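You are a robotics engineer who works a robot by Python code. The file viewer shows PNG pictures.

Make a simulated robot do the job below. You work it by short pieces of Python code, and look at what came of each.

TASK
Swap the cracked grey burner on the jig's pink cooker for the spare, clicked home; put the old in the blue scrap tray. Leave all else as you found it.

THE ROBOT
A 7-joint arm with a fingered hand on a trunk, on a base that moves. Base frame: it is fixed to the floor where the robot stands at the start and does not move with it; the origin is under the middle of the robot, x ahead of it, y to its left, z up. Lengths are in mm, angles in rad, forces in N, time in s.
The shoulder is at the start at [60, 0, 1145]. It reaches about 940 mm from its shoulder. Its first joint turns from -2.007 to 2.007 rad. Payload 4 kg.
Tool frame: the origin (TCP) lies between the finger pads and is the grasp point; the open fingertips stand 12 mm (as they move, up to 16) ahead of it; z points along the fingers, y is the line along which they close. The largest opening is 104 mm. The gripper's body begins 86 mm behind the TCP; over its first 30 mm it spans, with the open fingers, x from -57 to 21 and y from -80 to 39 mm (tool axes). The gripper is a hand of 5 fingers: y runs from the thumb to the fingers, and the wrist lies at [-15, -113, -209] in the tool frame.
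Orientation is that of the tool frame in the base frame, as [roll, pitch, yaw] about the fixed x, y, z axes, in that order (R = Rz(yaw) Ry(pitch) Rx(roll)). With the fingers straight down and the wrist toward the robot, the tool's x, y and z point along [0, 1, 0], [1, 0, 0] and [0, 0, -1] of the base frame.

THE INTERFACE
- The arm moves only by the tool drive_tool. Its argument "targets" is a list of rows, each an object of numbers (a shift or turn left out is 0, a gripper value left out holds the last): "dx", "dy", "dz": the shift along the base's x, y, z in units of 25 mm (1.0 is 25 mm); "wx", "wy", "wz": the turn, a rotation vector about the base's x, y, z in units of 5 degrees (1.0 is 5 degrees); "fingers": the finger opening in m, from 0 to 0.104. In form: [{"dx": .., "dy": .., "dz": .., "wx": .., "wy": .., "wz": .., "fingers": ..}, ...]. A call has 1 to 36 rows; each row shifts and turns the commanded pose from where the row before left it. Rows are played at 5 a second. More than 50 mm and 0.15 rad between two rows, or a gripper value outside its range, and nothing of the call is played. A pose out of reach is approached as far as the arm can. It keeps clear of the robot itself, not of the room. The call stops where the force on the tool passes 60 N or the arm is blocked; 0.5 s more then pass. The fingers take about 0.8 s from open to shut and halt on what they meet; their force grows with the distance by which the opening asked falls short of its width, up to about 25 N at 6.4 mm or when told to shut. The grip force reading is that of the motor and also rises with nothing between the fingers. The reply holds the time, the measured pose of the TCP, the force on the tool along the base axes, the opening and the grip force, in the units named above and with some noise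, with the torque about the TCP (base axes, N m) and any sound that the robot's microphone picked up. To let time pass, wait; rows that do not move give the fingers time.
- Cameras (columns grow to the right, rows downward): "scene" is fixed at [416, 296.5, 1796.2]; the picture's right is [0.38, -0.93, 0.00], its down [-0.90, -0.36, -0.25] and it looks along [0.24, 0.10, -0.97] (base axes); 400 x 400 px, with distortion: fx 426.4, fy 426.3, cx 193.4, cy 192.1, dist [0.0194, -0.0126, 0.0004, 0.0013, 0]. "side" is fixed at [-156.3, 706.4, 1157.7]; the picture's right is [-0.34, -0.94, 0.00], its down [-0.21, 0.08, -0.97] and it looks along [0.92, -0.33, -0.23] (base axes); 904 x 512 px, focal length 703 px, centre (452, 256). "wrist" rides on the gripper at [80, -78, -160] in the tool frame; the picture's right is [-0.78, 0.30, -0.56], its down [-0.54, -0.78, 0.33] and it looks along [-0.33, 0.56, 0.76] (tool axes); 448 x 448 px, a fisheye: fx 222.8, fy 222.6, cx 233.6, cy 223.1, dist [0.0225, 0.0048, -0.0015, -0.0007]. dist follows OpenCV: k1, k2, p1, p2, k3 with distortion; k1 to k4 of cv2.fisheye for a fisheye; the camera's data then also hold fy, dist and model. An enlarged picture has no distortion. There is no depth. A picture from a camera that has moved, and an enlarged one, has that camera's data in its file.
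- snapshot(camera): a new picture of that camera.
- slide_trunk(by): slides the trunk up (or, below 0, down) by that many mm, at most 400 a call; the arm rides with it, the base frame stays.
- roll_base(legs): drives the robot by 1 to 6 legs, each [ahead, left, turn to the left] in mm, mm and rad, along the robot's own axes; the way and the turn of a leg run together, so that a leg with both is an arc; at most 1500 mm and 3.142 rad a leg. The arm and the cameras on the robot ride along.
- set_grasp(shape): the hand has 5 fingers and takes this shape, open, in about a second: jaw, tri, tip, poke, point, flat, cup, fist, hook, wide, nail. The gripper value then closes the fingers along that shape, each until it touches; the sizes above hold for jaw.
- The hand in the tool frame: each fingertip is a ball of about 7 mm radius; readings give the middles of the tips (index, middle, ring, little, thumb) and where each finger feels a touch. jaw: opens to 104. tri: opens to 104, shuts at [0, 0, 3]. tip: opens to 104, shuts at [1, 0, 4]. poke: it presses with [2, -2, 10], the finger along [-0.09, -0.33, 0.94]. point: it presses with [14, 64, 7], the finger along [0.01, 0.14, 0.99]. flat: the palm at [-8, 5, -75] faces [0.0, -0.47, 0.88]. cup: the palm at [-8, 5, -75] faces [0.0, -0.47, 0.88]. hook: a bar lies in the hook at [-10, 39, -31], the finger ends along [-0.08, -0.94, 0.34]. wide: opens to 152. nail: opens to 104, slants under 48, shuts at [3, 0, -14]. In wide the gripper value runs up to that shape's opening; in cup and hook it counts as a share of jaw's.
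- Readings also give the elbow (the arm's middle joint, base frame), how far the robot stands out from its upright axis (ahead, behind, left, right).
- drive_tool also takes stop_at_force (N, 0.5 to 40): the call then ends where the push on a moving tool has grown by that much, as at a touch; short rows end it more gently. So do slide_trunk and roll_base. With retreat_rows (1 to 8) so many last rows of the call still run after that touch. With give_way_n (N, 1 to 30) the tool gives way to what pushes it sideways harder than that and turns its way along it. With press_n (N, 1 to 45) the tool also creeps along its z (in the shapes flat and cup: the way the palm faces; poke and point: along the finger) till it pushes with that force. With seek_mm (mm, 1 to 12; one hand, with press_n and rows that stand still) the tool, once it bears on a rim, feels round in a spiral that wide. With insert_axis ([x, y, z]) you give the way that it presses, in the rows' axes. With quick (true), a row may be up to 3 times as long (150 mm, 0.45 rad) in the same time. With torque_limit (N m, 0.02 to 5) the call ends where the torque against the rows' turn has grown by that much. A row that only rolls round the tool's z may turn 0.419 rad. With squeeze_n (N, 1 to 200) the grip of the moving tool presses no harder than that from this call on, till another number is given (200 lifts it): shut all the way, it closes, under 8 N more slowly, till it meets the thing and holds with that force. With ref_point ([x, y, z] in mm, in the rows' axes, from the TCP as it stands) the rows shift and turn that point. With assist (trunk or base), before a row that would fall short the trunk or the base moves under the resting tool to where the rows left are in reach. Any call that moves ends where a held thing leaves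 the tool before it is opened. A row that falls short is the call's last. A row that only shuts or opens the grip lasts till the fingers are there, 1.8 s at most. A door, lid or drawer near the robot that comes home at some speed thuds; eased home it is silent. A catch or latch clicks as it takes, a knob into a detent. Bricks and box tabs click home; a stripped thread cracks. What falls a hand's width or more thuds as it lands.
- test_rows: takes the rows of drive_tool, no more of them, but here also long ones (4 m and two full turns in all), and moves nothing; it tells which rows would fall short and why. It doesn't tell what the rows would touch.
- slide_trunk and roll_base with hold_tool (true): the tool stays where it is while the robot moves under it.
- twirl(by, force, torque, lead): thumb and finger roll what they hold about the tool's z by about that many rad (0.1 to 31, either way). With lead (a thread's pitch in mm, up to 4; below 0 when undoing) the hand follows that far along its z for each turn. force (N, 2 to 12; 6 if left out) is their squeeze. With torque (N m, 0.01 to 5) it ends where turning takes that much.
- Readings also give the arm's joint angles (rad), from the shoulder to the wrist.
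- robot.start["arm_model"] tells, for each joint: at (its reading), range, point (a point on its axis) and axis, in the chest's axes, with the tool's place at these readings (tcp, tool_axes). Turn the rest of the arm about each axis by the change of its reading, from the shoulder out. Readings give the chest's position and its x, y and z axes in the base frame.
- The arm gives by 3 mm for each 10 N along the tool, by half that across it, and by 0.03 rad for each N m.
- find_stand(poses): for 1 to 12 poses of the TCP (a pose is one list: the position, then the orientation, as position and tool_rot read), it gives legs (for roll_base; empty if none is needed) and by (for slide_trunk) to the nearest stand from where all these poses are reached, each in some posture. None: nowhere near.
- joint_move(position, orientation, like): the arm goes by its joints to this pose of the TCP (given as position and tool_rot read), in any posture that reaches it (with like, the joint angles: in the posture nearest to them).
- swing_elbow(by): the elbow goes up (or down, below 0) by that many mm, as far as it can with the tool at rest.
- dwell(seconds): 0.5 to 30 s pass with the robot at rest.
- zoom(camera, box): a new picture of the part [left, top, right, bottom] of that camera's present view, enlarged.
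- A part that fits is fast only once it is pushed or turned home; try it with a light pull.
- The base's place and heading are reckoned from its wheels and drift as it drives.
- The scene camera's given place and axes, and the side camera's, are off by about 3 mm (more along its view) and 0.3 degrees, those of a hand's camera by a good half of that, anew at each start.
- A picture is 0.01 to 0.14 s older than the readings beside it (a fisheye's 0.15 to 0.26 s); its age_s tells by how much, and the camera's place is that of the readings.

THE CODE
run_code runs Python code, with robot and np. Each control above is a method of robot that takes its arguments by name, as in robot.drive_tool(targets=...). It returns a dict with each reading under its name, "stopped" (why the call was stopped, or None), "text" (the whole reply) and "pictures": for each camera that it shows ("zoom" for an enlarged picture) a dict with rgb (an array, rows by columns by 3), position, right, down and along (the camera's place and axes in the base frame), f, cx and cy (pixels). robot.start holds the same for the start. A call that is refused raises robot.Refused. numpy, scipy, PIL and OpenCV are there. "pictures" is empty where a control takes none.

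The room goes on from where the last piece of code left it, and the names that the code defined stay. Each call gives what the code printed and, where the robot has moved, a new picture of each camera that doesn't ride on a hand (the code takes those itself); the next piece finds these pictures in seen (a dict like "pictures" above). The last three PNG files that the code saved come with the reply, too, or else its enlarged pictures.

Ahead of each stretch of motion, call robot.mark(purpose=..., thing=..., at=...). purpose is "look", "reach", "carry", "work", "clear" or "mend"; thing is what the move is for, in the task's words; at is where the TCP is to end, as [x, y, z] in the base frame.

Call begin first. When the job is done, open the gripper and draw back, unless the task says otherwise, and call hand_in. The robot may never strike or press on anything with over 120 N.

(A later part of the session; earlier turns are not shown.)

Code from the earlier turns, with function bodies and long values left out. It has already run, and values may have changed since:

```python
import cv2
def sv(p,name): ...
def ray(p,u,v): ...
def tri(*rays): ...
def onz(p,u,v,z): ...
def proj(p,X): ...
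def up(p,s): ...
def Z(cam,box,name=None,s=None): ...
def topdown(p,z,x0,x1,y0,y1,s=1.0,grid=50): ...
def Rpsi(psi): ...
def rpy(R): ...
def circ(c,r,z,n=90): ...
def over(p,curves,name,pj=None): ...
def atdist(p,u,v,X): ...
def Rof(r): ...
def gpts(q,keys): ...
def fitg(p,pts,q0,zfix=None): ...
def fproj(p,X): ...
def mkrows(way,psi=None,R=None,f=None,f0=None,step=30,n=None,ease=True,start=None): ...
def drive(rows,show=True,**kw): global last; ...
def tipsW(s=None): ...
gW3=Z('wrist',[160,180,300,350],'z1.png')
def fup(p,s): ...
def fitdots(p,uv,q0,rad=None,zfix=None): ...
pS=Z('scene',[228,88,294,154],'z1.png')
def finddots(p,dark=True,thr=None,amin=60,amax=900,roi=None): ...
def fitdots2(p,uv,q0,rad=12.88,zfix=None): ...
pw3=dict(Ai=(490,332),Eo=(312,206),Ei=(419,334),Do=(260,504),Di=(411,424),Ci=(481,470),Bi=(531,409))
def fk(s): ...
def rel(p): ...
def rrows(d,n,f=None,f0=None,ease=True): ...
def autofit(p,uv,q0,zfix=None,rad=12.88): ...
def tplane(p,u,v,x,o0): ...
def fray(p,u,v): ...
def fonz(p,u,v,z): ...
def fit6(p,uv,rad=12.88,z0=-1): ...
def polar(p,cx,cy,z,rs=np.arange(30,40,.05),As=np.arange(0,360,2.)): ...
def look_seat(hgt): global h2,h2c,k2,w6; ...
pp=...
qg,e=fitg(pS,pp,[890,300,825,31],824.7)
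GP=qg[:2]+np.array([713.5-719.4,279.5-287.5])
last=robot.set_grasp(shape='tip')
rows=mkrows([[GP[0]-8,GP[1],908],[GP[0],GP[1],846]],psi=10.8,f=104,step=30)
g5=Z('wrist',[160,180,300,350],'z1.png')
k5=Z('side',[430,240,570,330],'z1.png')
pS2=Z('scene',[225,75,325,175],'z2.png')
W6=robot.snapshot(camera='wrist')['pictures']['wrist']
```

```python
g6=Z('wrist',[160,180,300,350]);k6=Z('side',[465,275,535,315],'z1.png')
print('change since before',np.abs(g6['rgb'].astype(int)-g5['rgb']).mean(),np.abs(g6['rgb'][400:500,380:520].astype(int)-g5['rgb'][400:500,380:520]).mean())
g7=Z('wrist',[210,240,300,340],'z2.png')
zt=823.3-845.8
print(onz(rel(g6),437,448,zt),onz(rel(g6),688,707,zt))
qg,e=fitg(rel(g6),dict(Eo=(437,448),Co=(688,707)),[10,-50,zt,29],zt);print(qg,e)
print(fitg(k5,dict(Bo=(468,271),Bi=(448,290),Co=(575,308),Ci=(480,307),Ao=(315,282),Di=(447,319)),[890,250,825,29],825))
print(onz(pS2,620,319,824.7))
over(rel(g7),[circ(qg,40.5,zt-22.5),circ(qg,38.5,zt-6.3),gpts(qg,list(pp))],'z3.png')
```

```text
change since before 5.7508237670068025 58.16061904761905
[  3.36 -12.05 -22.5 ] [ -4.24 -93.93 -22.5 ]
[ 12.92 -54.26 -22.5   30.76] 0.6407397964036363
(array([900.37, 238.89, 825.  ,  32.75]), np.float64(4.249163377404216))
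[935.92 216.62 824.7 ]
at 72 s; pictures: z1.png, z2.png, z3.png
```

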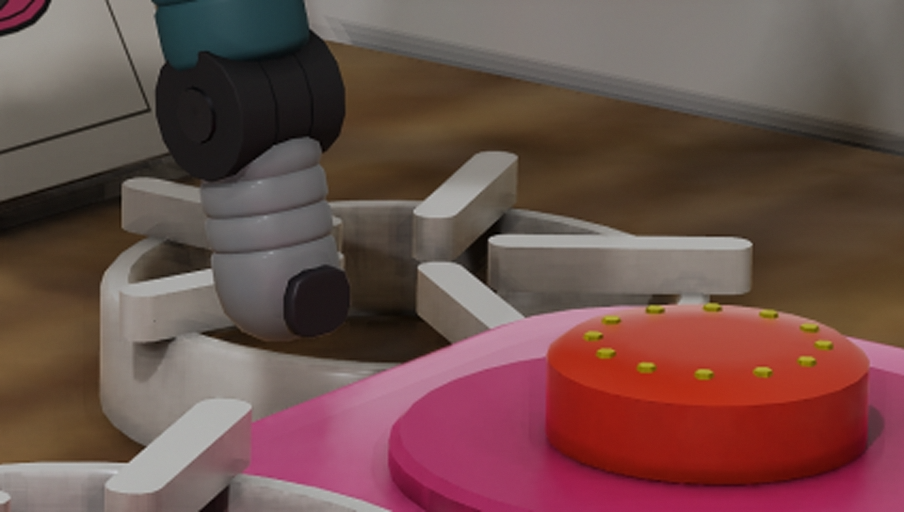

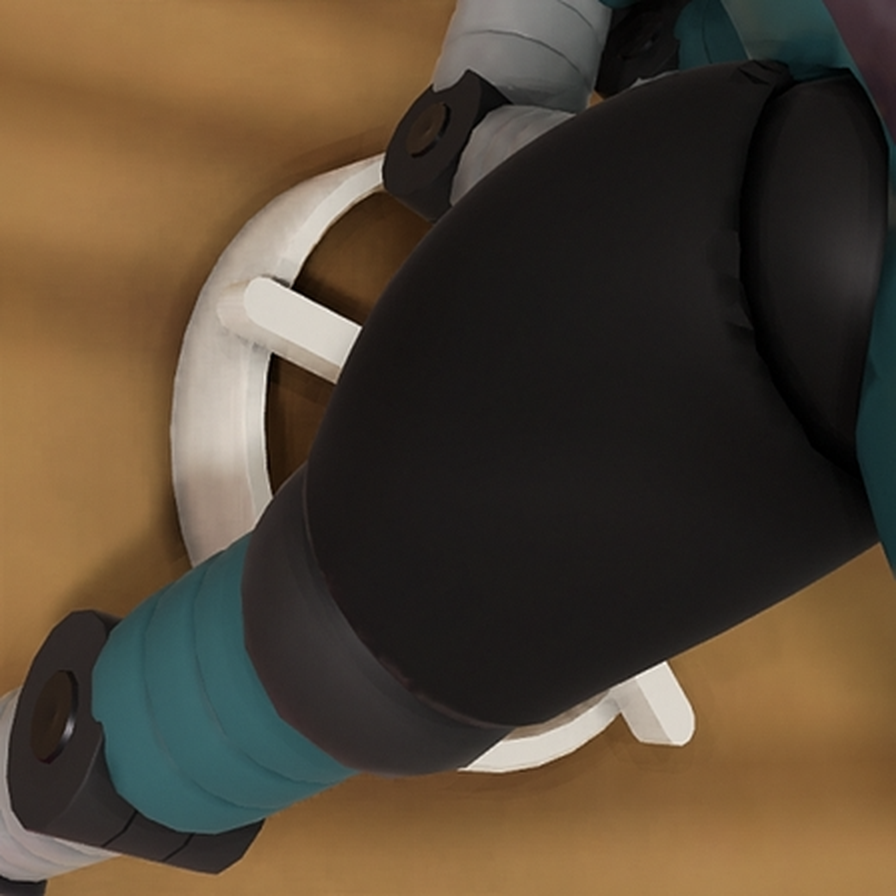

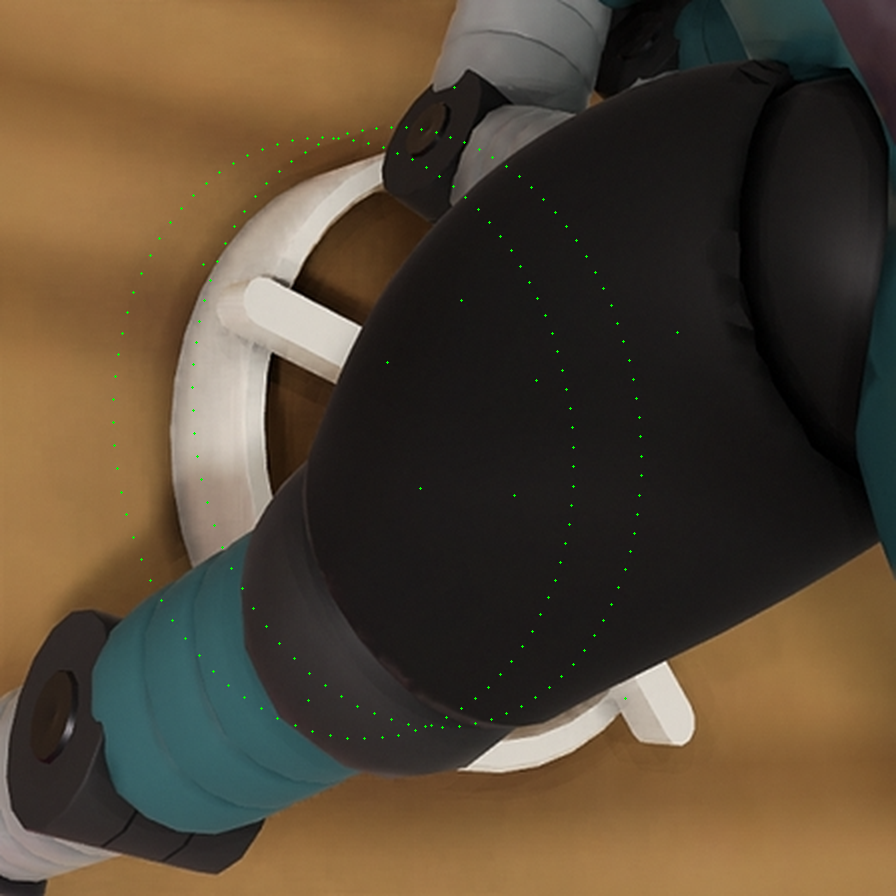

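```python
import time
ks=[]
for i in range(3):
    ks.append(Z('side',[465,275,535,315]));time.sleep(0.7)
for k in ks: print(np.abs(cv2.GaussianBlur(k['rgb'],(0,0),2).astype(int)-cv2.GaussianBlur(k6['rgb'],(0,0),2)).max(2)[140:300,400:800].mean())
sv(ks[-1],'z1.png')
g8=Z('wrist',[210,240,300,340],'z2.png')
pS3=Z('scene',[225,75,325,175],'z3.png')
```

```text
0.500921875
0.49728125
0.500546875
at 77 s; pictures: z1.png, z2.png, z3.png
```

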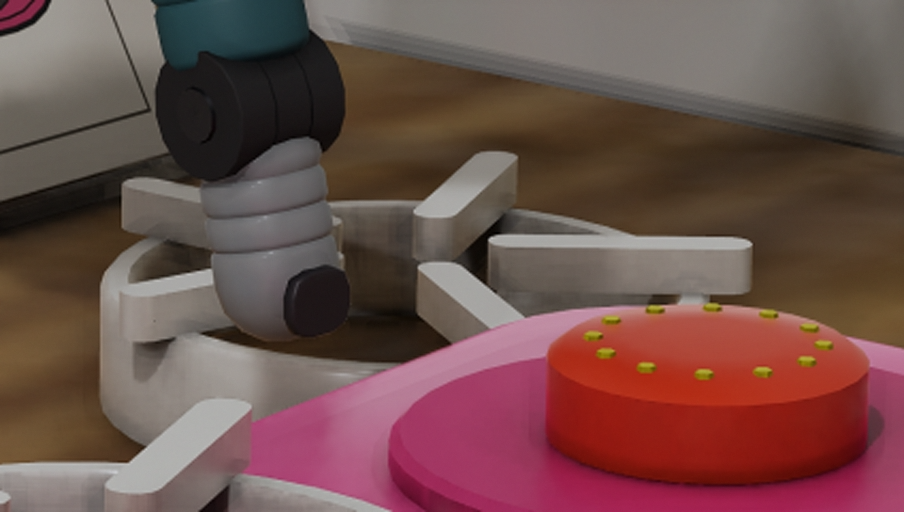

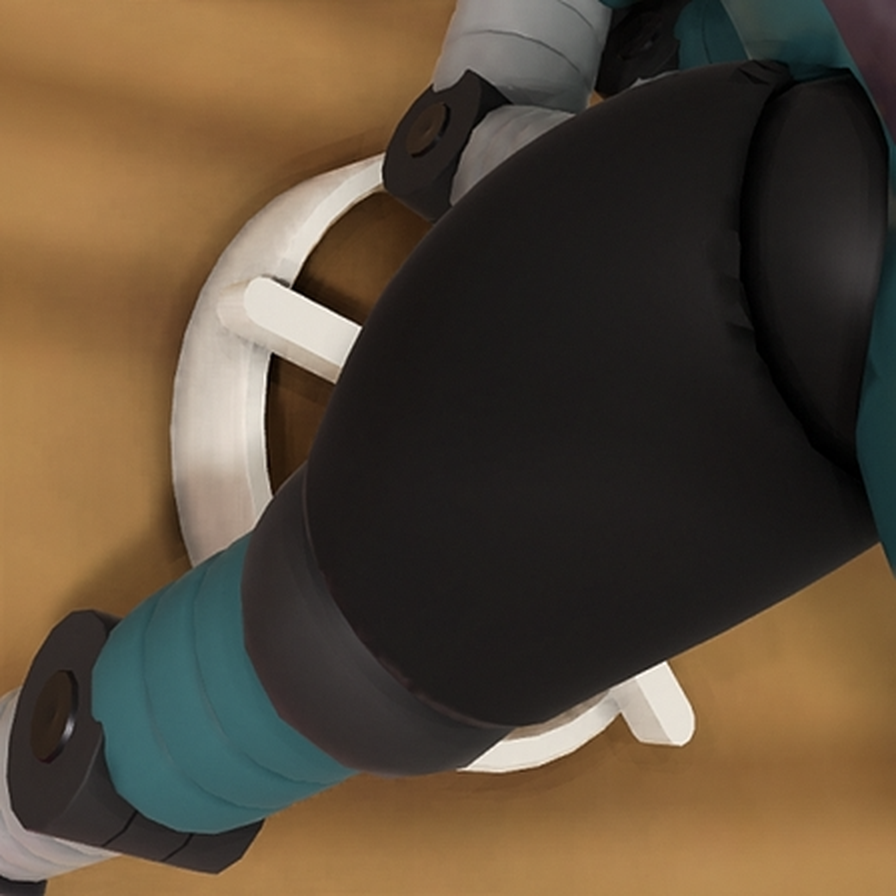

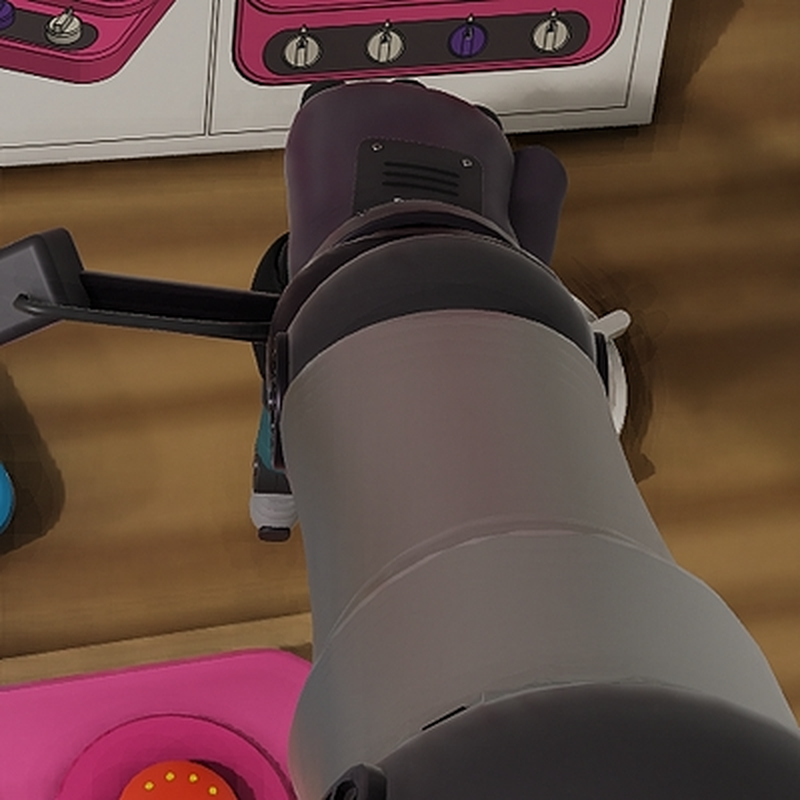

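```python
qg,e=fitg(rel(g8),dict(Eo=(263,298),Co=(678,718)),[10,-50,zt,29],zt);print(qg,e)
tgt=np.array(last['position'])+[qg[0],qg[1],0]
robot.mark(purpose='reach',thing='grate at its new place on the bench',at=[float(tgt[0]),float(tgt[1]),816])
drive(mkrows([[tgt[0],tgt[1],843]],psi=qg[3]-18,n=5)+[dict()])
g9=Z('wrist',[160,180,300,350],'z1.png')
print({k:proj(rel(g9),gpts([0,0,-20,qg[3]],[k]))[0].round(0) for k in pp})
k7=Z('side',[440,240,560,320],'z2.png')
```

```text
[ 15.22 -63.5  -22.5   31.39] 0.4455299946416744
clock: 78.9
position: [896.0, 237.0, 843.8]
tool_rot: [-3.136, 0.004, 1.805]
wrist_force: [0.3, -0.3, -1.0]
wrist_torque: [-0.04, 0.01, 0.01]
gripper_width: 96.0
grasp_force: 0.0
fingertips: [[-0.3, 57.0, 2.6], [-9.1, -3.6, -46.8], [-25.0, -6.8, -56.1], [-35.7, -8.0, -61.9], [-0.2, -59.2, 2.0]]
joint angles: [0.365, 1.094, 0.414, 1.388, -0.545, 0.129, 0.002]
elbow: [548.8, 142.0, 1309.4]
joints allow a turn about the tool's z of: [2.443, -1.571]
stopped: None

{'Ao': array([408., 223.]), 'Ai': array([398., 356.]), 'Bo': array([556., 394.]), 'Bi': array([448., 412.]), 'Co': array([491., 620.]), 'Ci': array([423., 483.]), 'Do': array([250., 597.]), 'Di': array([353., 471.]), 'Eo': array([206., 312.]), 'Ei': array([338., 389.])}
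at 80 s; pictures: scene, side, z1.png, z2.png
```

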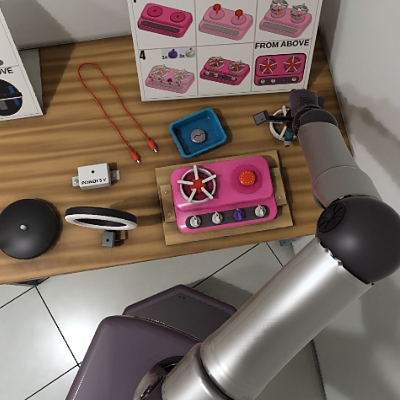

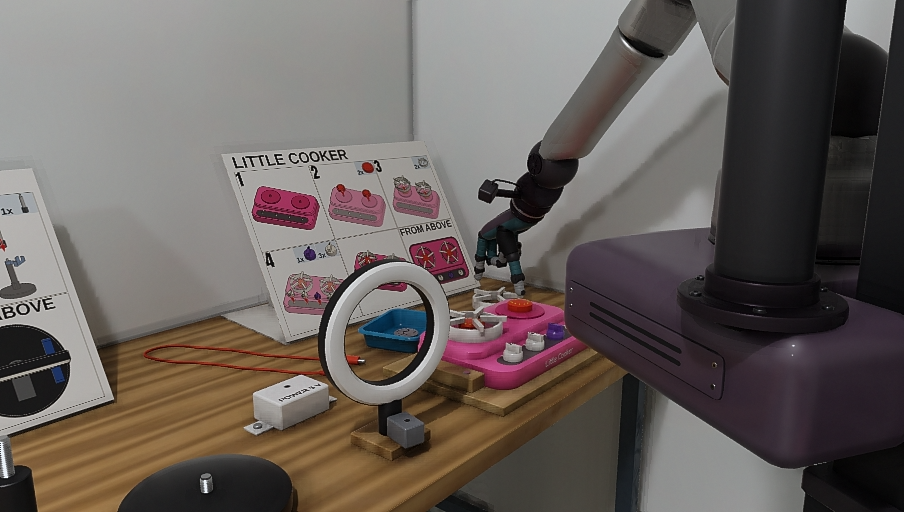

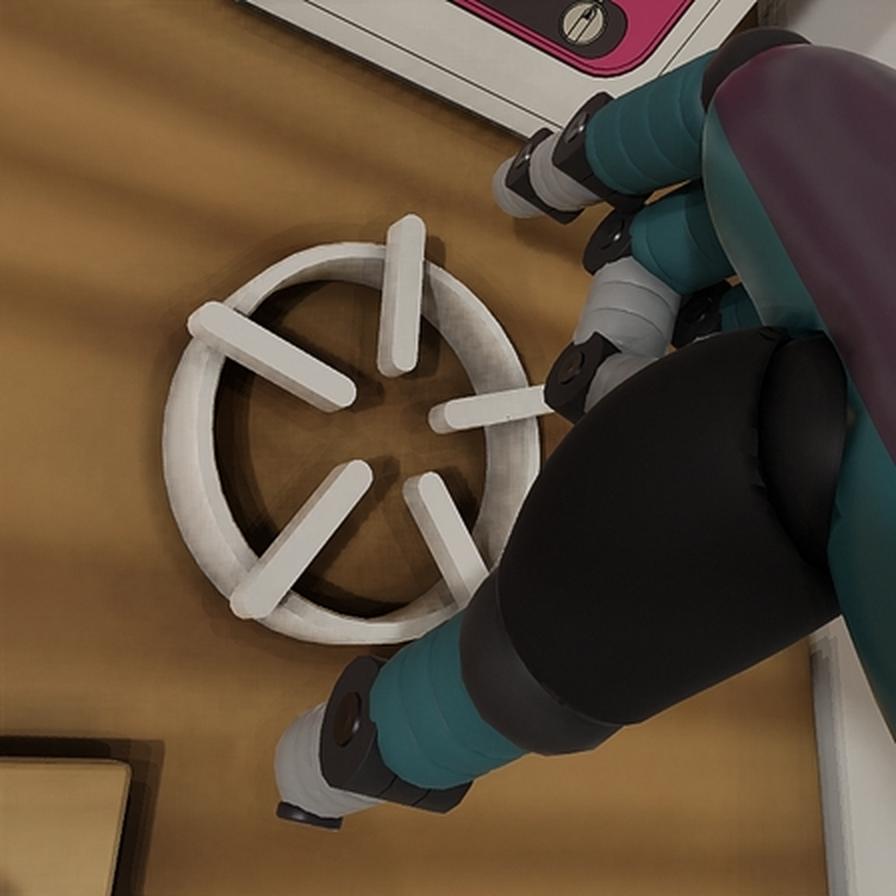

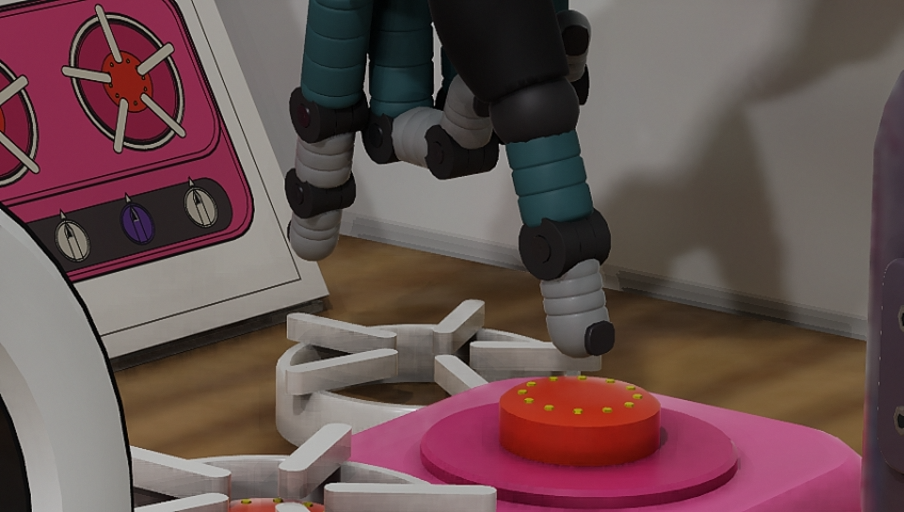

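```python
p9=dict(Ao=(411,228),Ai=(404,357),Bi=(456,414),Ci=(431,486),Di=(358,476),Do=(254,601),Eo=(216,315),Ei=(341,391))
qg,e=fitg(rel(g9),p9,[0,0,-20,31]);print(qg,e)
qg,e=fitg(rel(g9),p9,[0,0,-20,31],-20.3);print(qg,e)
drive(rrows([qg[0],qg[1],-27.3],4),stop_at_force=4)
g10=Z('wrist',[160,180,300,350],'z1.png')
if last['stopped'] is None:
    drive([dict(fingers=0.086),dict(fingers=0.068),dict(),dict()],squeeze_n=12)
g11=Z('wrist',[160,180,300,350],'z2.png')
```

```text
[  0.08  -1.19 -19.45  31.26] 3.614091183492917
[  0.49  -1.43 -20.3   31.28] 3.021935152509542
clock: 83.2
position: [895.6, 233.7, 816.2]
tool_rot: [-3.136, 0.004, 1.805]
wrist_force: [0.1, 0.5, 0.2]
wrist_torque: [-0.01, -0.04, 0.0]
gripper_width: 96.0
grasp_force: 0.1
fingertips: [[-0.3, 57.0, 2.6], [-9.1, -3.6, -46.8], [-25.0, -6.8, -56.1], [-35.7, -8.0, -61.9], [-0.2, -59.2, 2.0]]
joint angles: [0.354, 1.154, 0.391, 1.363, -0.55, 0.089, -0.005]
elbow: [558.0, 141.3, 1287.6]
joints allow a turn about the tool's z of: [2.269, -1.571]
stopped: None

clock: 85.6
position: [895.6, 233.7, 816.4]
tool_rot: [-3.138, 0.004, 1.805]
wrist_force: [0.0, -0.2, 1.1]
mean force: [-0.12, -0.13, 0.32]
wrist_torque: [0.04, -0.05, -0.03]
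gripper_width: 88.0
grasp_force: 12.0
fingertips: [[0.9, 47.1, 5.4], [-8.9, -4.4, -56.2], [-24.7, -6.1, -63.6], [-36.7, -7.2, -68.7], [0.7, -43.7, 3.8]]
touch: [[2.2, 41.5, -1.0], -, -, -, [1.0, -38.4, 3.5]]
joint angles: [0.354, 1.154, 0.391, 1.365, -0.55, 0.087, -0.005]
elbow: [558.0, 141.3, 1287.6]
joints allow a turn about the tool's z of: [2.269, -1.571]
stopped: None
at 86 s; pictures: scene, side, z1.png, z2.png
```

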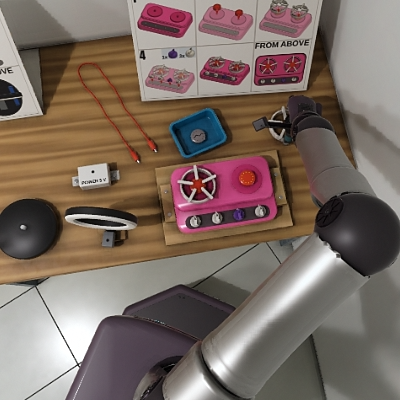

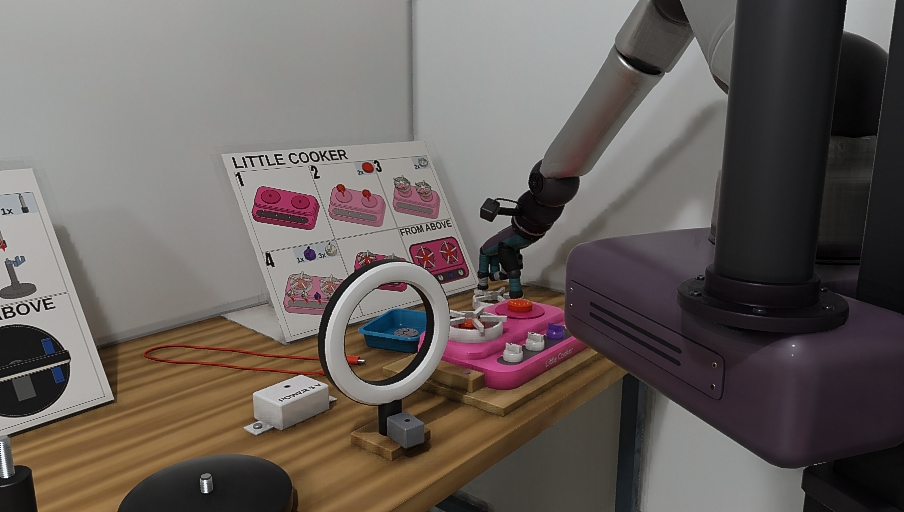

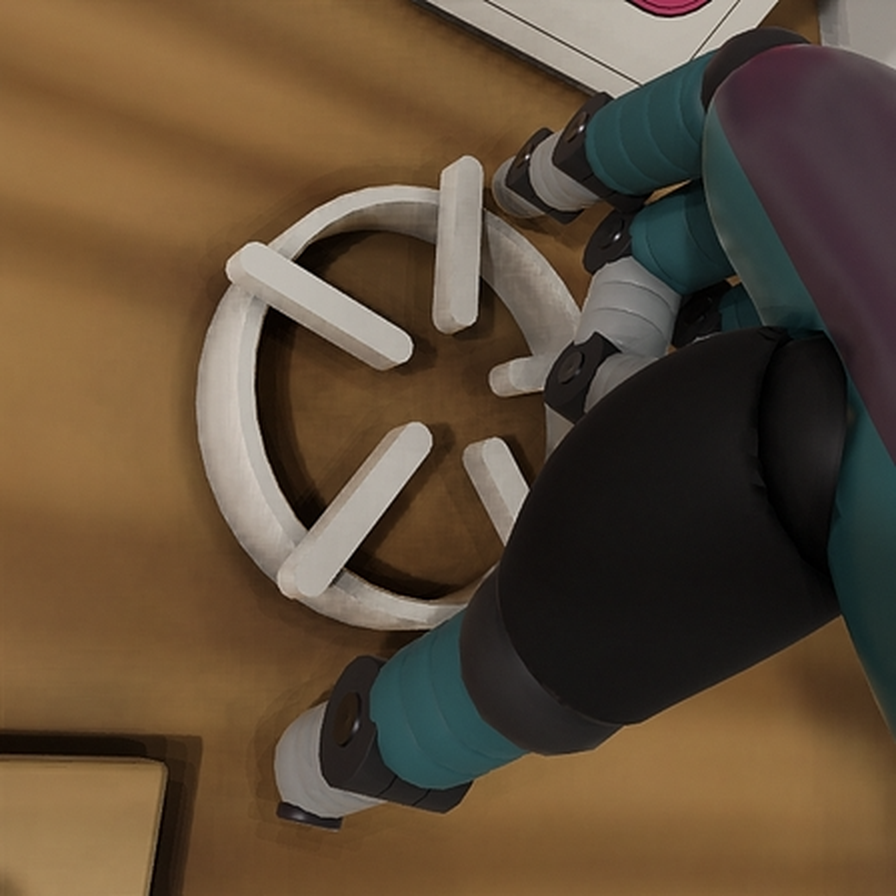

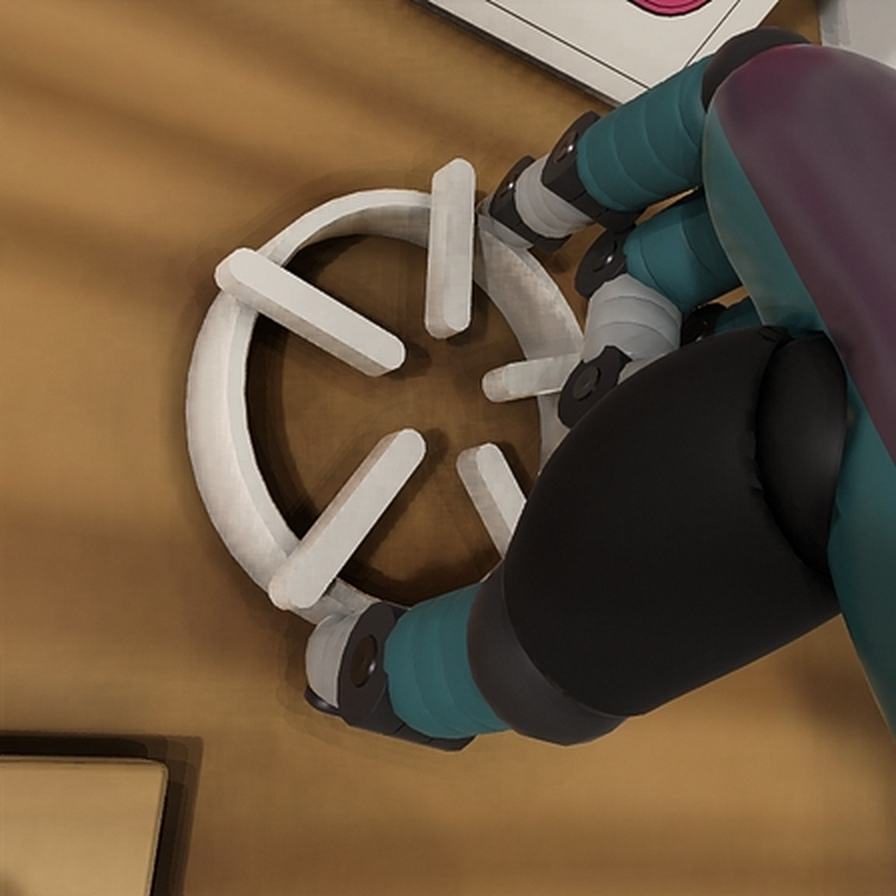

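```python
p11=dict(Ao=(459,173),Ai=(455,320),Bi=(509,381),Ci=(487,458),Di=(409,445),Do=(295,591),Eo=(246,263),Ei=(390,352))
q11,e=fitg(rel(g11),p11,[0,0,7,31],7.0);print(q11,e)
robot.mark(purpose='carry',thing='grate back onto the cooker over the new burner',at=[714,280,866])
p0=np.array(last['position'])
rows=mkrows([[p0[0],p0[1],860],[p0[0]-12,p0[1]+3,918],[726,277,918],[714.5-q11[0],279.7-q11[1],893]],psi=13.4+30.7-q11[3],step=30)
X=p0+np.cumsum([[q['dx'],q['dy'],q['dz']] for q in rows],0)*25;print(X)
tr=robot.test_rows(targets=rows)['text'];print(tr);assert 'every row' in tr
drive(rows+[dict()])
g12=Z('wrist',[160,180,300,350],'z1.png');k8=Z('side',[465,250,585,330],'z2.png')
g12c=Z('wrist',[180,220,270,310]);print(np.array(finddots(g12c,dark=False)))
```

```text
[-1.86  3.35  7.   31.53] 4.1240383230619955
[[895.6  233.7  827.83]
 [895.35 233.76 845.41]
 [893.32 234.27 867.79]
 [888.22 235.55 893.39]
 [866.76 241.01 910.28]
 [838.48 248.24 916.33]
 [809.59 255.62 918.  ]
 [781.83 262.69 917.7 ]
 [756.46 269.   916.28]
 [734.86 274.09 912.85]
 [720.82 276.52 903.5 ]
 [716.36 276.35 893.  ]]
every row is in reach
fingertips at the last pose, as now bent (base frame): [[762.0, 288.0, 886.0], [714.0, 268.0, 948.0], [716.0, 252.0, 956.0], [717.0, 241.0, 961.0], [673.0, 268.0, 888.0]]
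clock: 88.6
position: [717.1, 277.6, 893.3]
tool_rot: [-3.14, -0.003, 1.796]
wrist_force: [0.8, 0.4, -1.4]
wrist_torque: [-0.01, 0.01, 0.0]
gripper_width: 88.0
grasp_force: 11.9
fingertips: [[0.8, 46.9, 6.2], [-9.6, -2.2, -59.0], [-25.1, -4.8, -65.8], [-37.1, -4.7, -70.5], [0.7, -43.7, 3.8]]
touch: [[1.9, 41.1, -1.2], -, -, -, [1.3, -38.4, 4.1]]
joint angles: [0.161, 0.651, 0.138, 2.089, -0.461, -0.236, 0.173]
elbow: [471.8, 218.1, 1423.7]
joints allow a turn about the tool's z of: [3.84, -3.665]
stopped: None

[]
at 89 s; pictures: scene, side, z1.png, z2.png
```

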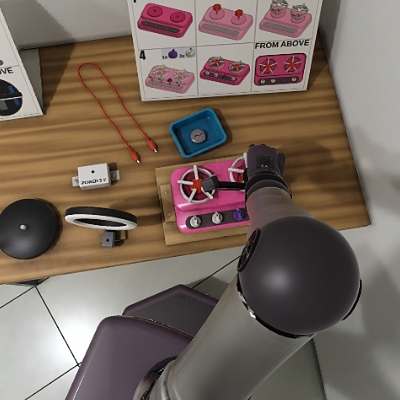

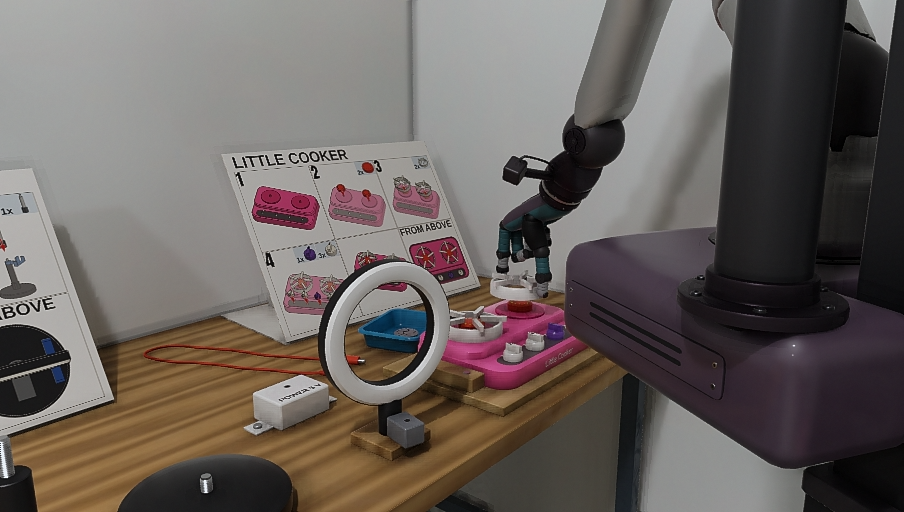

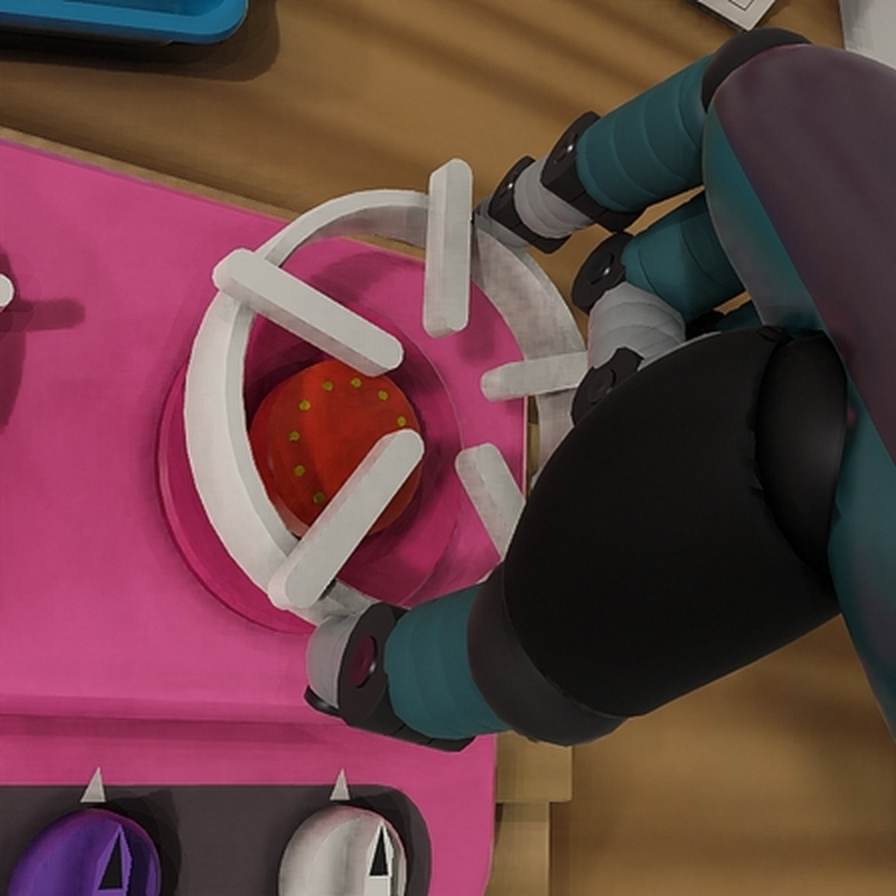

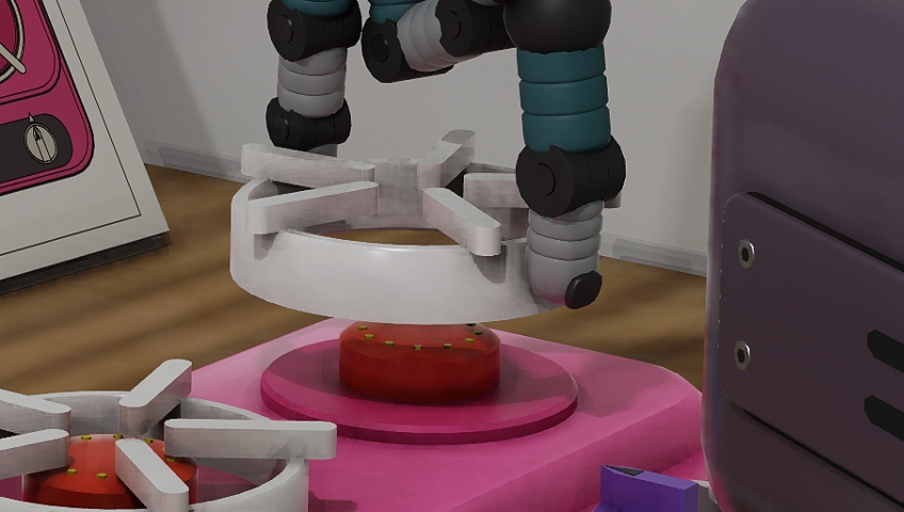

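```python
def yd(p):
    im=p['rgb'].astype(float);m=(im[...,1]>0.6*im[...,0])&(im[...,2]<0.45*im[...,1])&(im[...,1]>50)
    n,lab,st,ce=cv2.connectedComponentsWithStats(m.astype(np.uint8))
    return [ce[i] for i in range(1,n) if 90<st[i,4]<600 and 0.65<st[i,2]/st[i,3]<1.5 and st[i,4]>0.55*st[i,2]*st[i,3]]
g13=Z('wrist',[185,225,265,305],'z1.png')
dd=yd(g13);print(np.array(dd))
qb2,e=autofit(rel(g13),dd,[0,0,-28]);print('burner',qb2,e)
p12=dict(Ao=(457,173),Ai=(453,318),Bi=(507,380),Ci=(486,460),Di=(406,446),Do=(296,590),Eo=(243,264),Ei=(387,351))
q12,e=fitg(rel(g12),p12,[0,0,7,31],7.0);print('grate',q12,e,fitg(rel(g12),p12,[0,0,7,31]))
over(up(rel(g12),1.3),[circ(q12,40.5,7-22.5,150),circ(q12,36,7-6,150),circ(q12,36,7-22.5,150),gpts(q12,list(pp)),circ(qb2,35.3,qb2[2]-13.8,150)],'z2.png')
over(up(rel(gW3),1.3),[circ([-0.1,0.5],40.5,7-22.5,150),circ([-.1,.5],36,7-6,150)],'z3.png');print(fitg(rel(gW3),pw3,[0,0,7,31],7.0))
```

```text
[[291.15 369.54]
 [227.18 376.77]
 [351.48 398.74]
 [174.84 420.73]
 [393.02 456.29]
 [151.1  490.54]
 [161.96 567.94]
 [206.94 629.08]]
burner [ -5.06   1.37 -29.71   2.37] 0.42185338716771525
grate [-1.95  3.62  7.   31.27] 2.7803853945438277 (array([-2.28,  3.81,  7.61, 31.25]), np.float64(2.9609119702689384))
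(array([-0.07,  0.49,  7.  , 28.19]), np.float64(4.324775923395805))
at 89 s; pictures: z1.png, z2.png, z3.png
```

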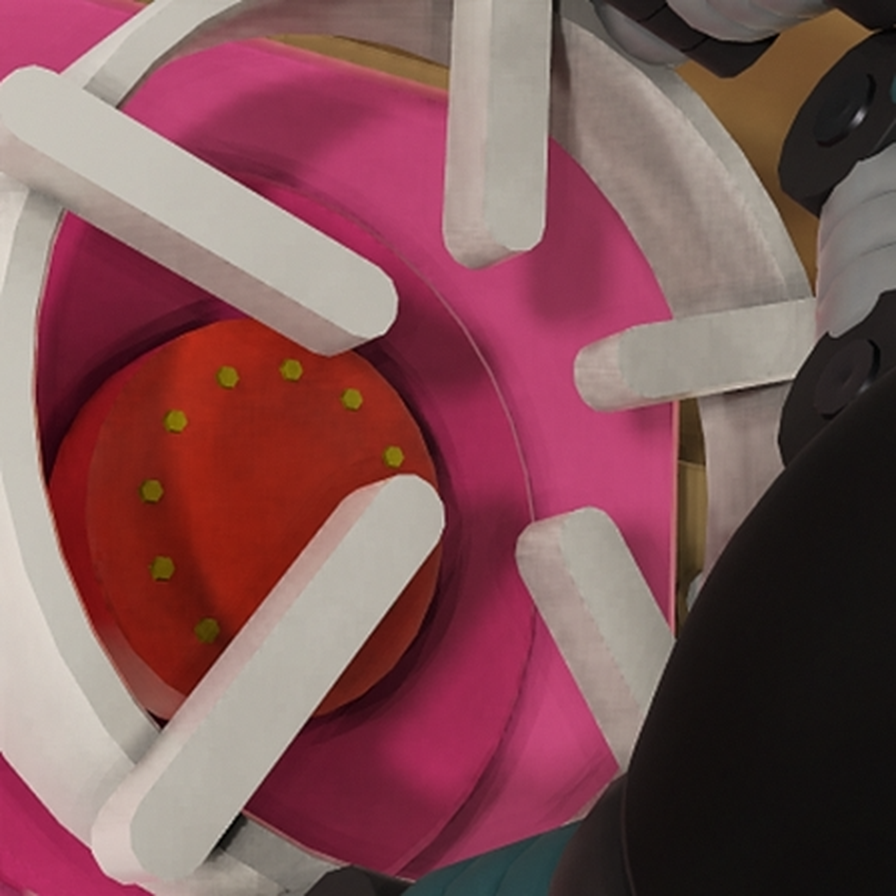

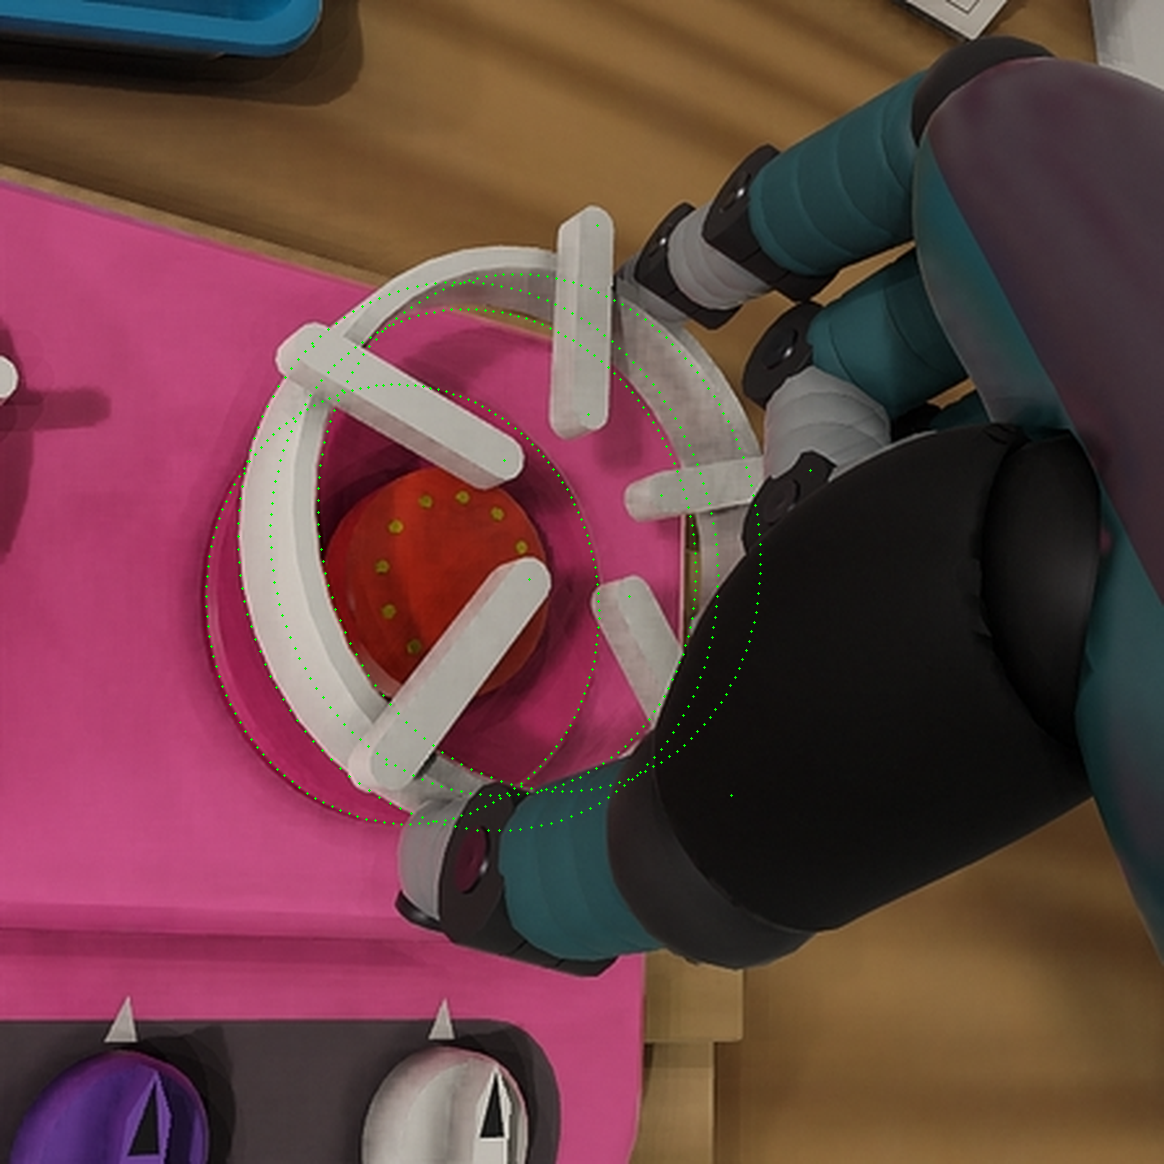

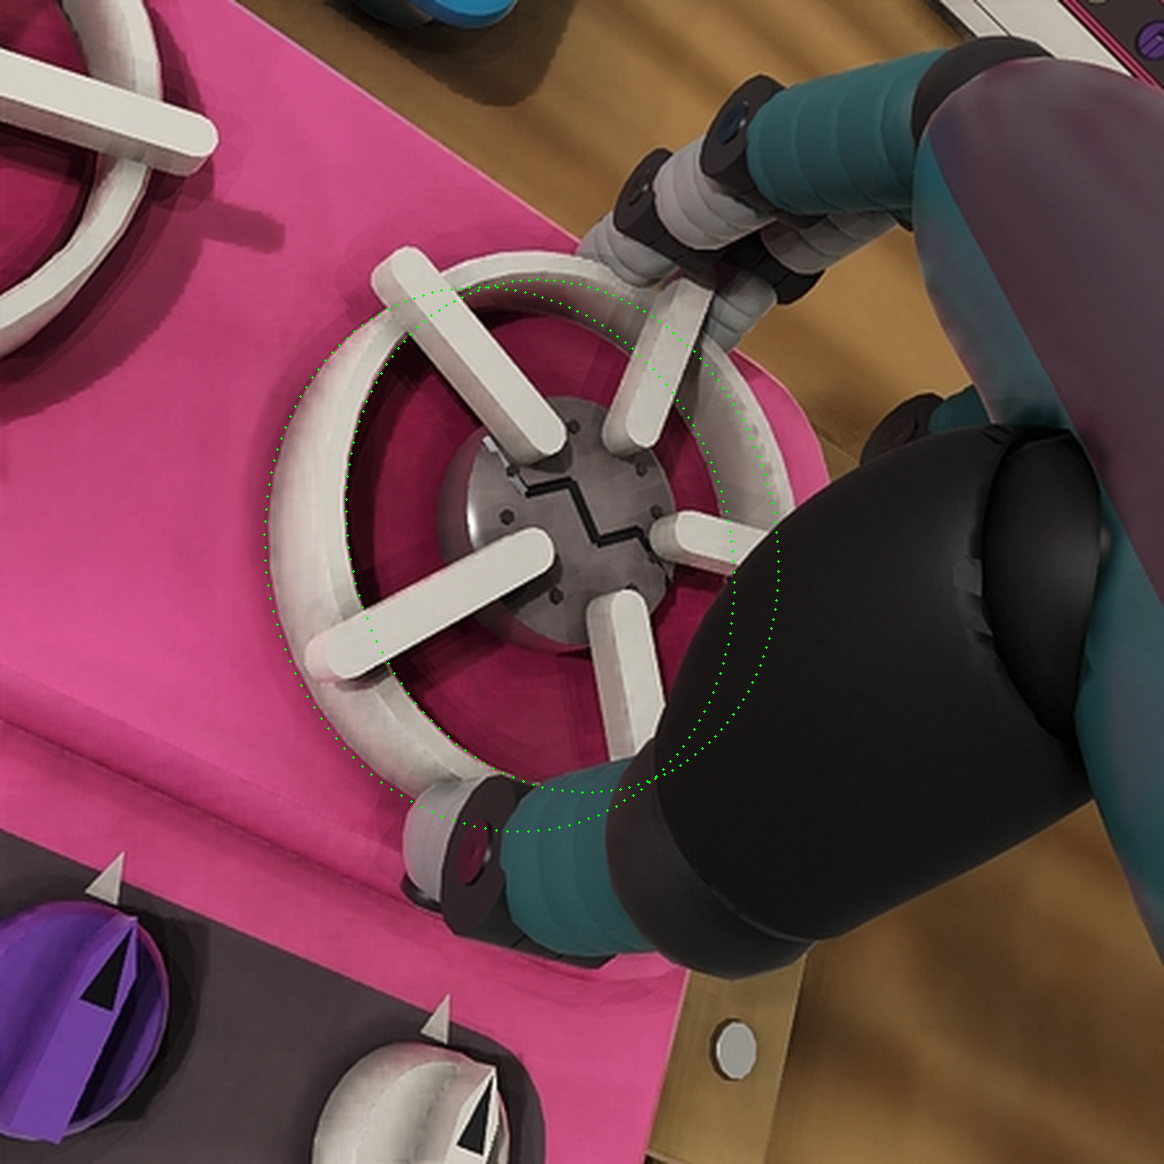

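```python
drive(rrows([-3.0,-2.15,-23.0],4)+[dict()])
g14=Z('wrist',[160,180,300,350],'z1.png');g15=Z('wrist',[195,220,275,300],'z3.png');k9=Z('side',[475,275,565,326],'z2.png')
dd=yd(g15);print(len(dd),autofit(rel(g15),dd,[0,0,-6]))
```

```text
clock: 89.8
position: [713.1, 276.2, 870.1]
tool_rot: [-3.138, -0.003, 1.797]
wrist_force: [0.3, 0.5, -0.2]
wrist_torque: [-0.03, 0.0, 0.0]
gripper_width: 84.5
grasp_force: 12.7
fingertips: [[0.3, 45.8, 5.6], [-9.6, -2.2, -59.0], [-25.1, -4.8, -65.8], [-37.1, -4.7, -70.5], [0.7, -43.7, 3.8]]
touch: [[1.3, 42.6, 0.1], -, -, -, [1.5, -37.9, 4.3]]
joint angles: [0.129, 0.716, 0.093, 2.087, -0.435, -0.304, 0.147]
elbow: [487.1, 224.8, 1409.5]
joints allow a turn about the tool's z of: [3.84, -0.349]
stopped: None

8 (array([-0.19,  3.82, -5.66,  2.28]), 0.439304076777546)
at 90 s; pictures: scene, side, z1.png, z3.png, z2.png
```

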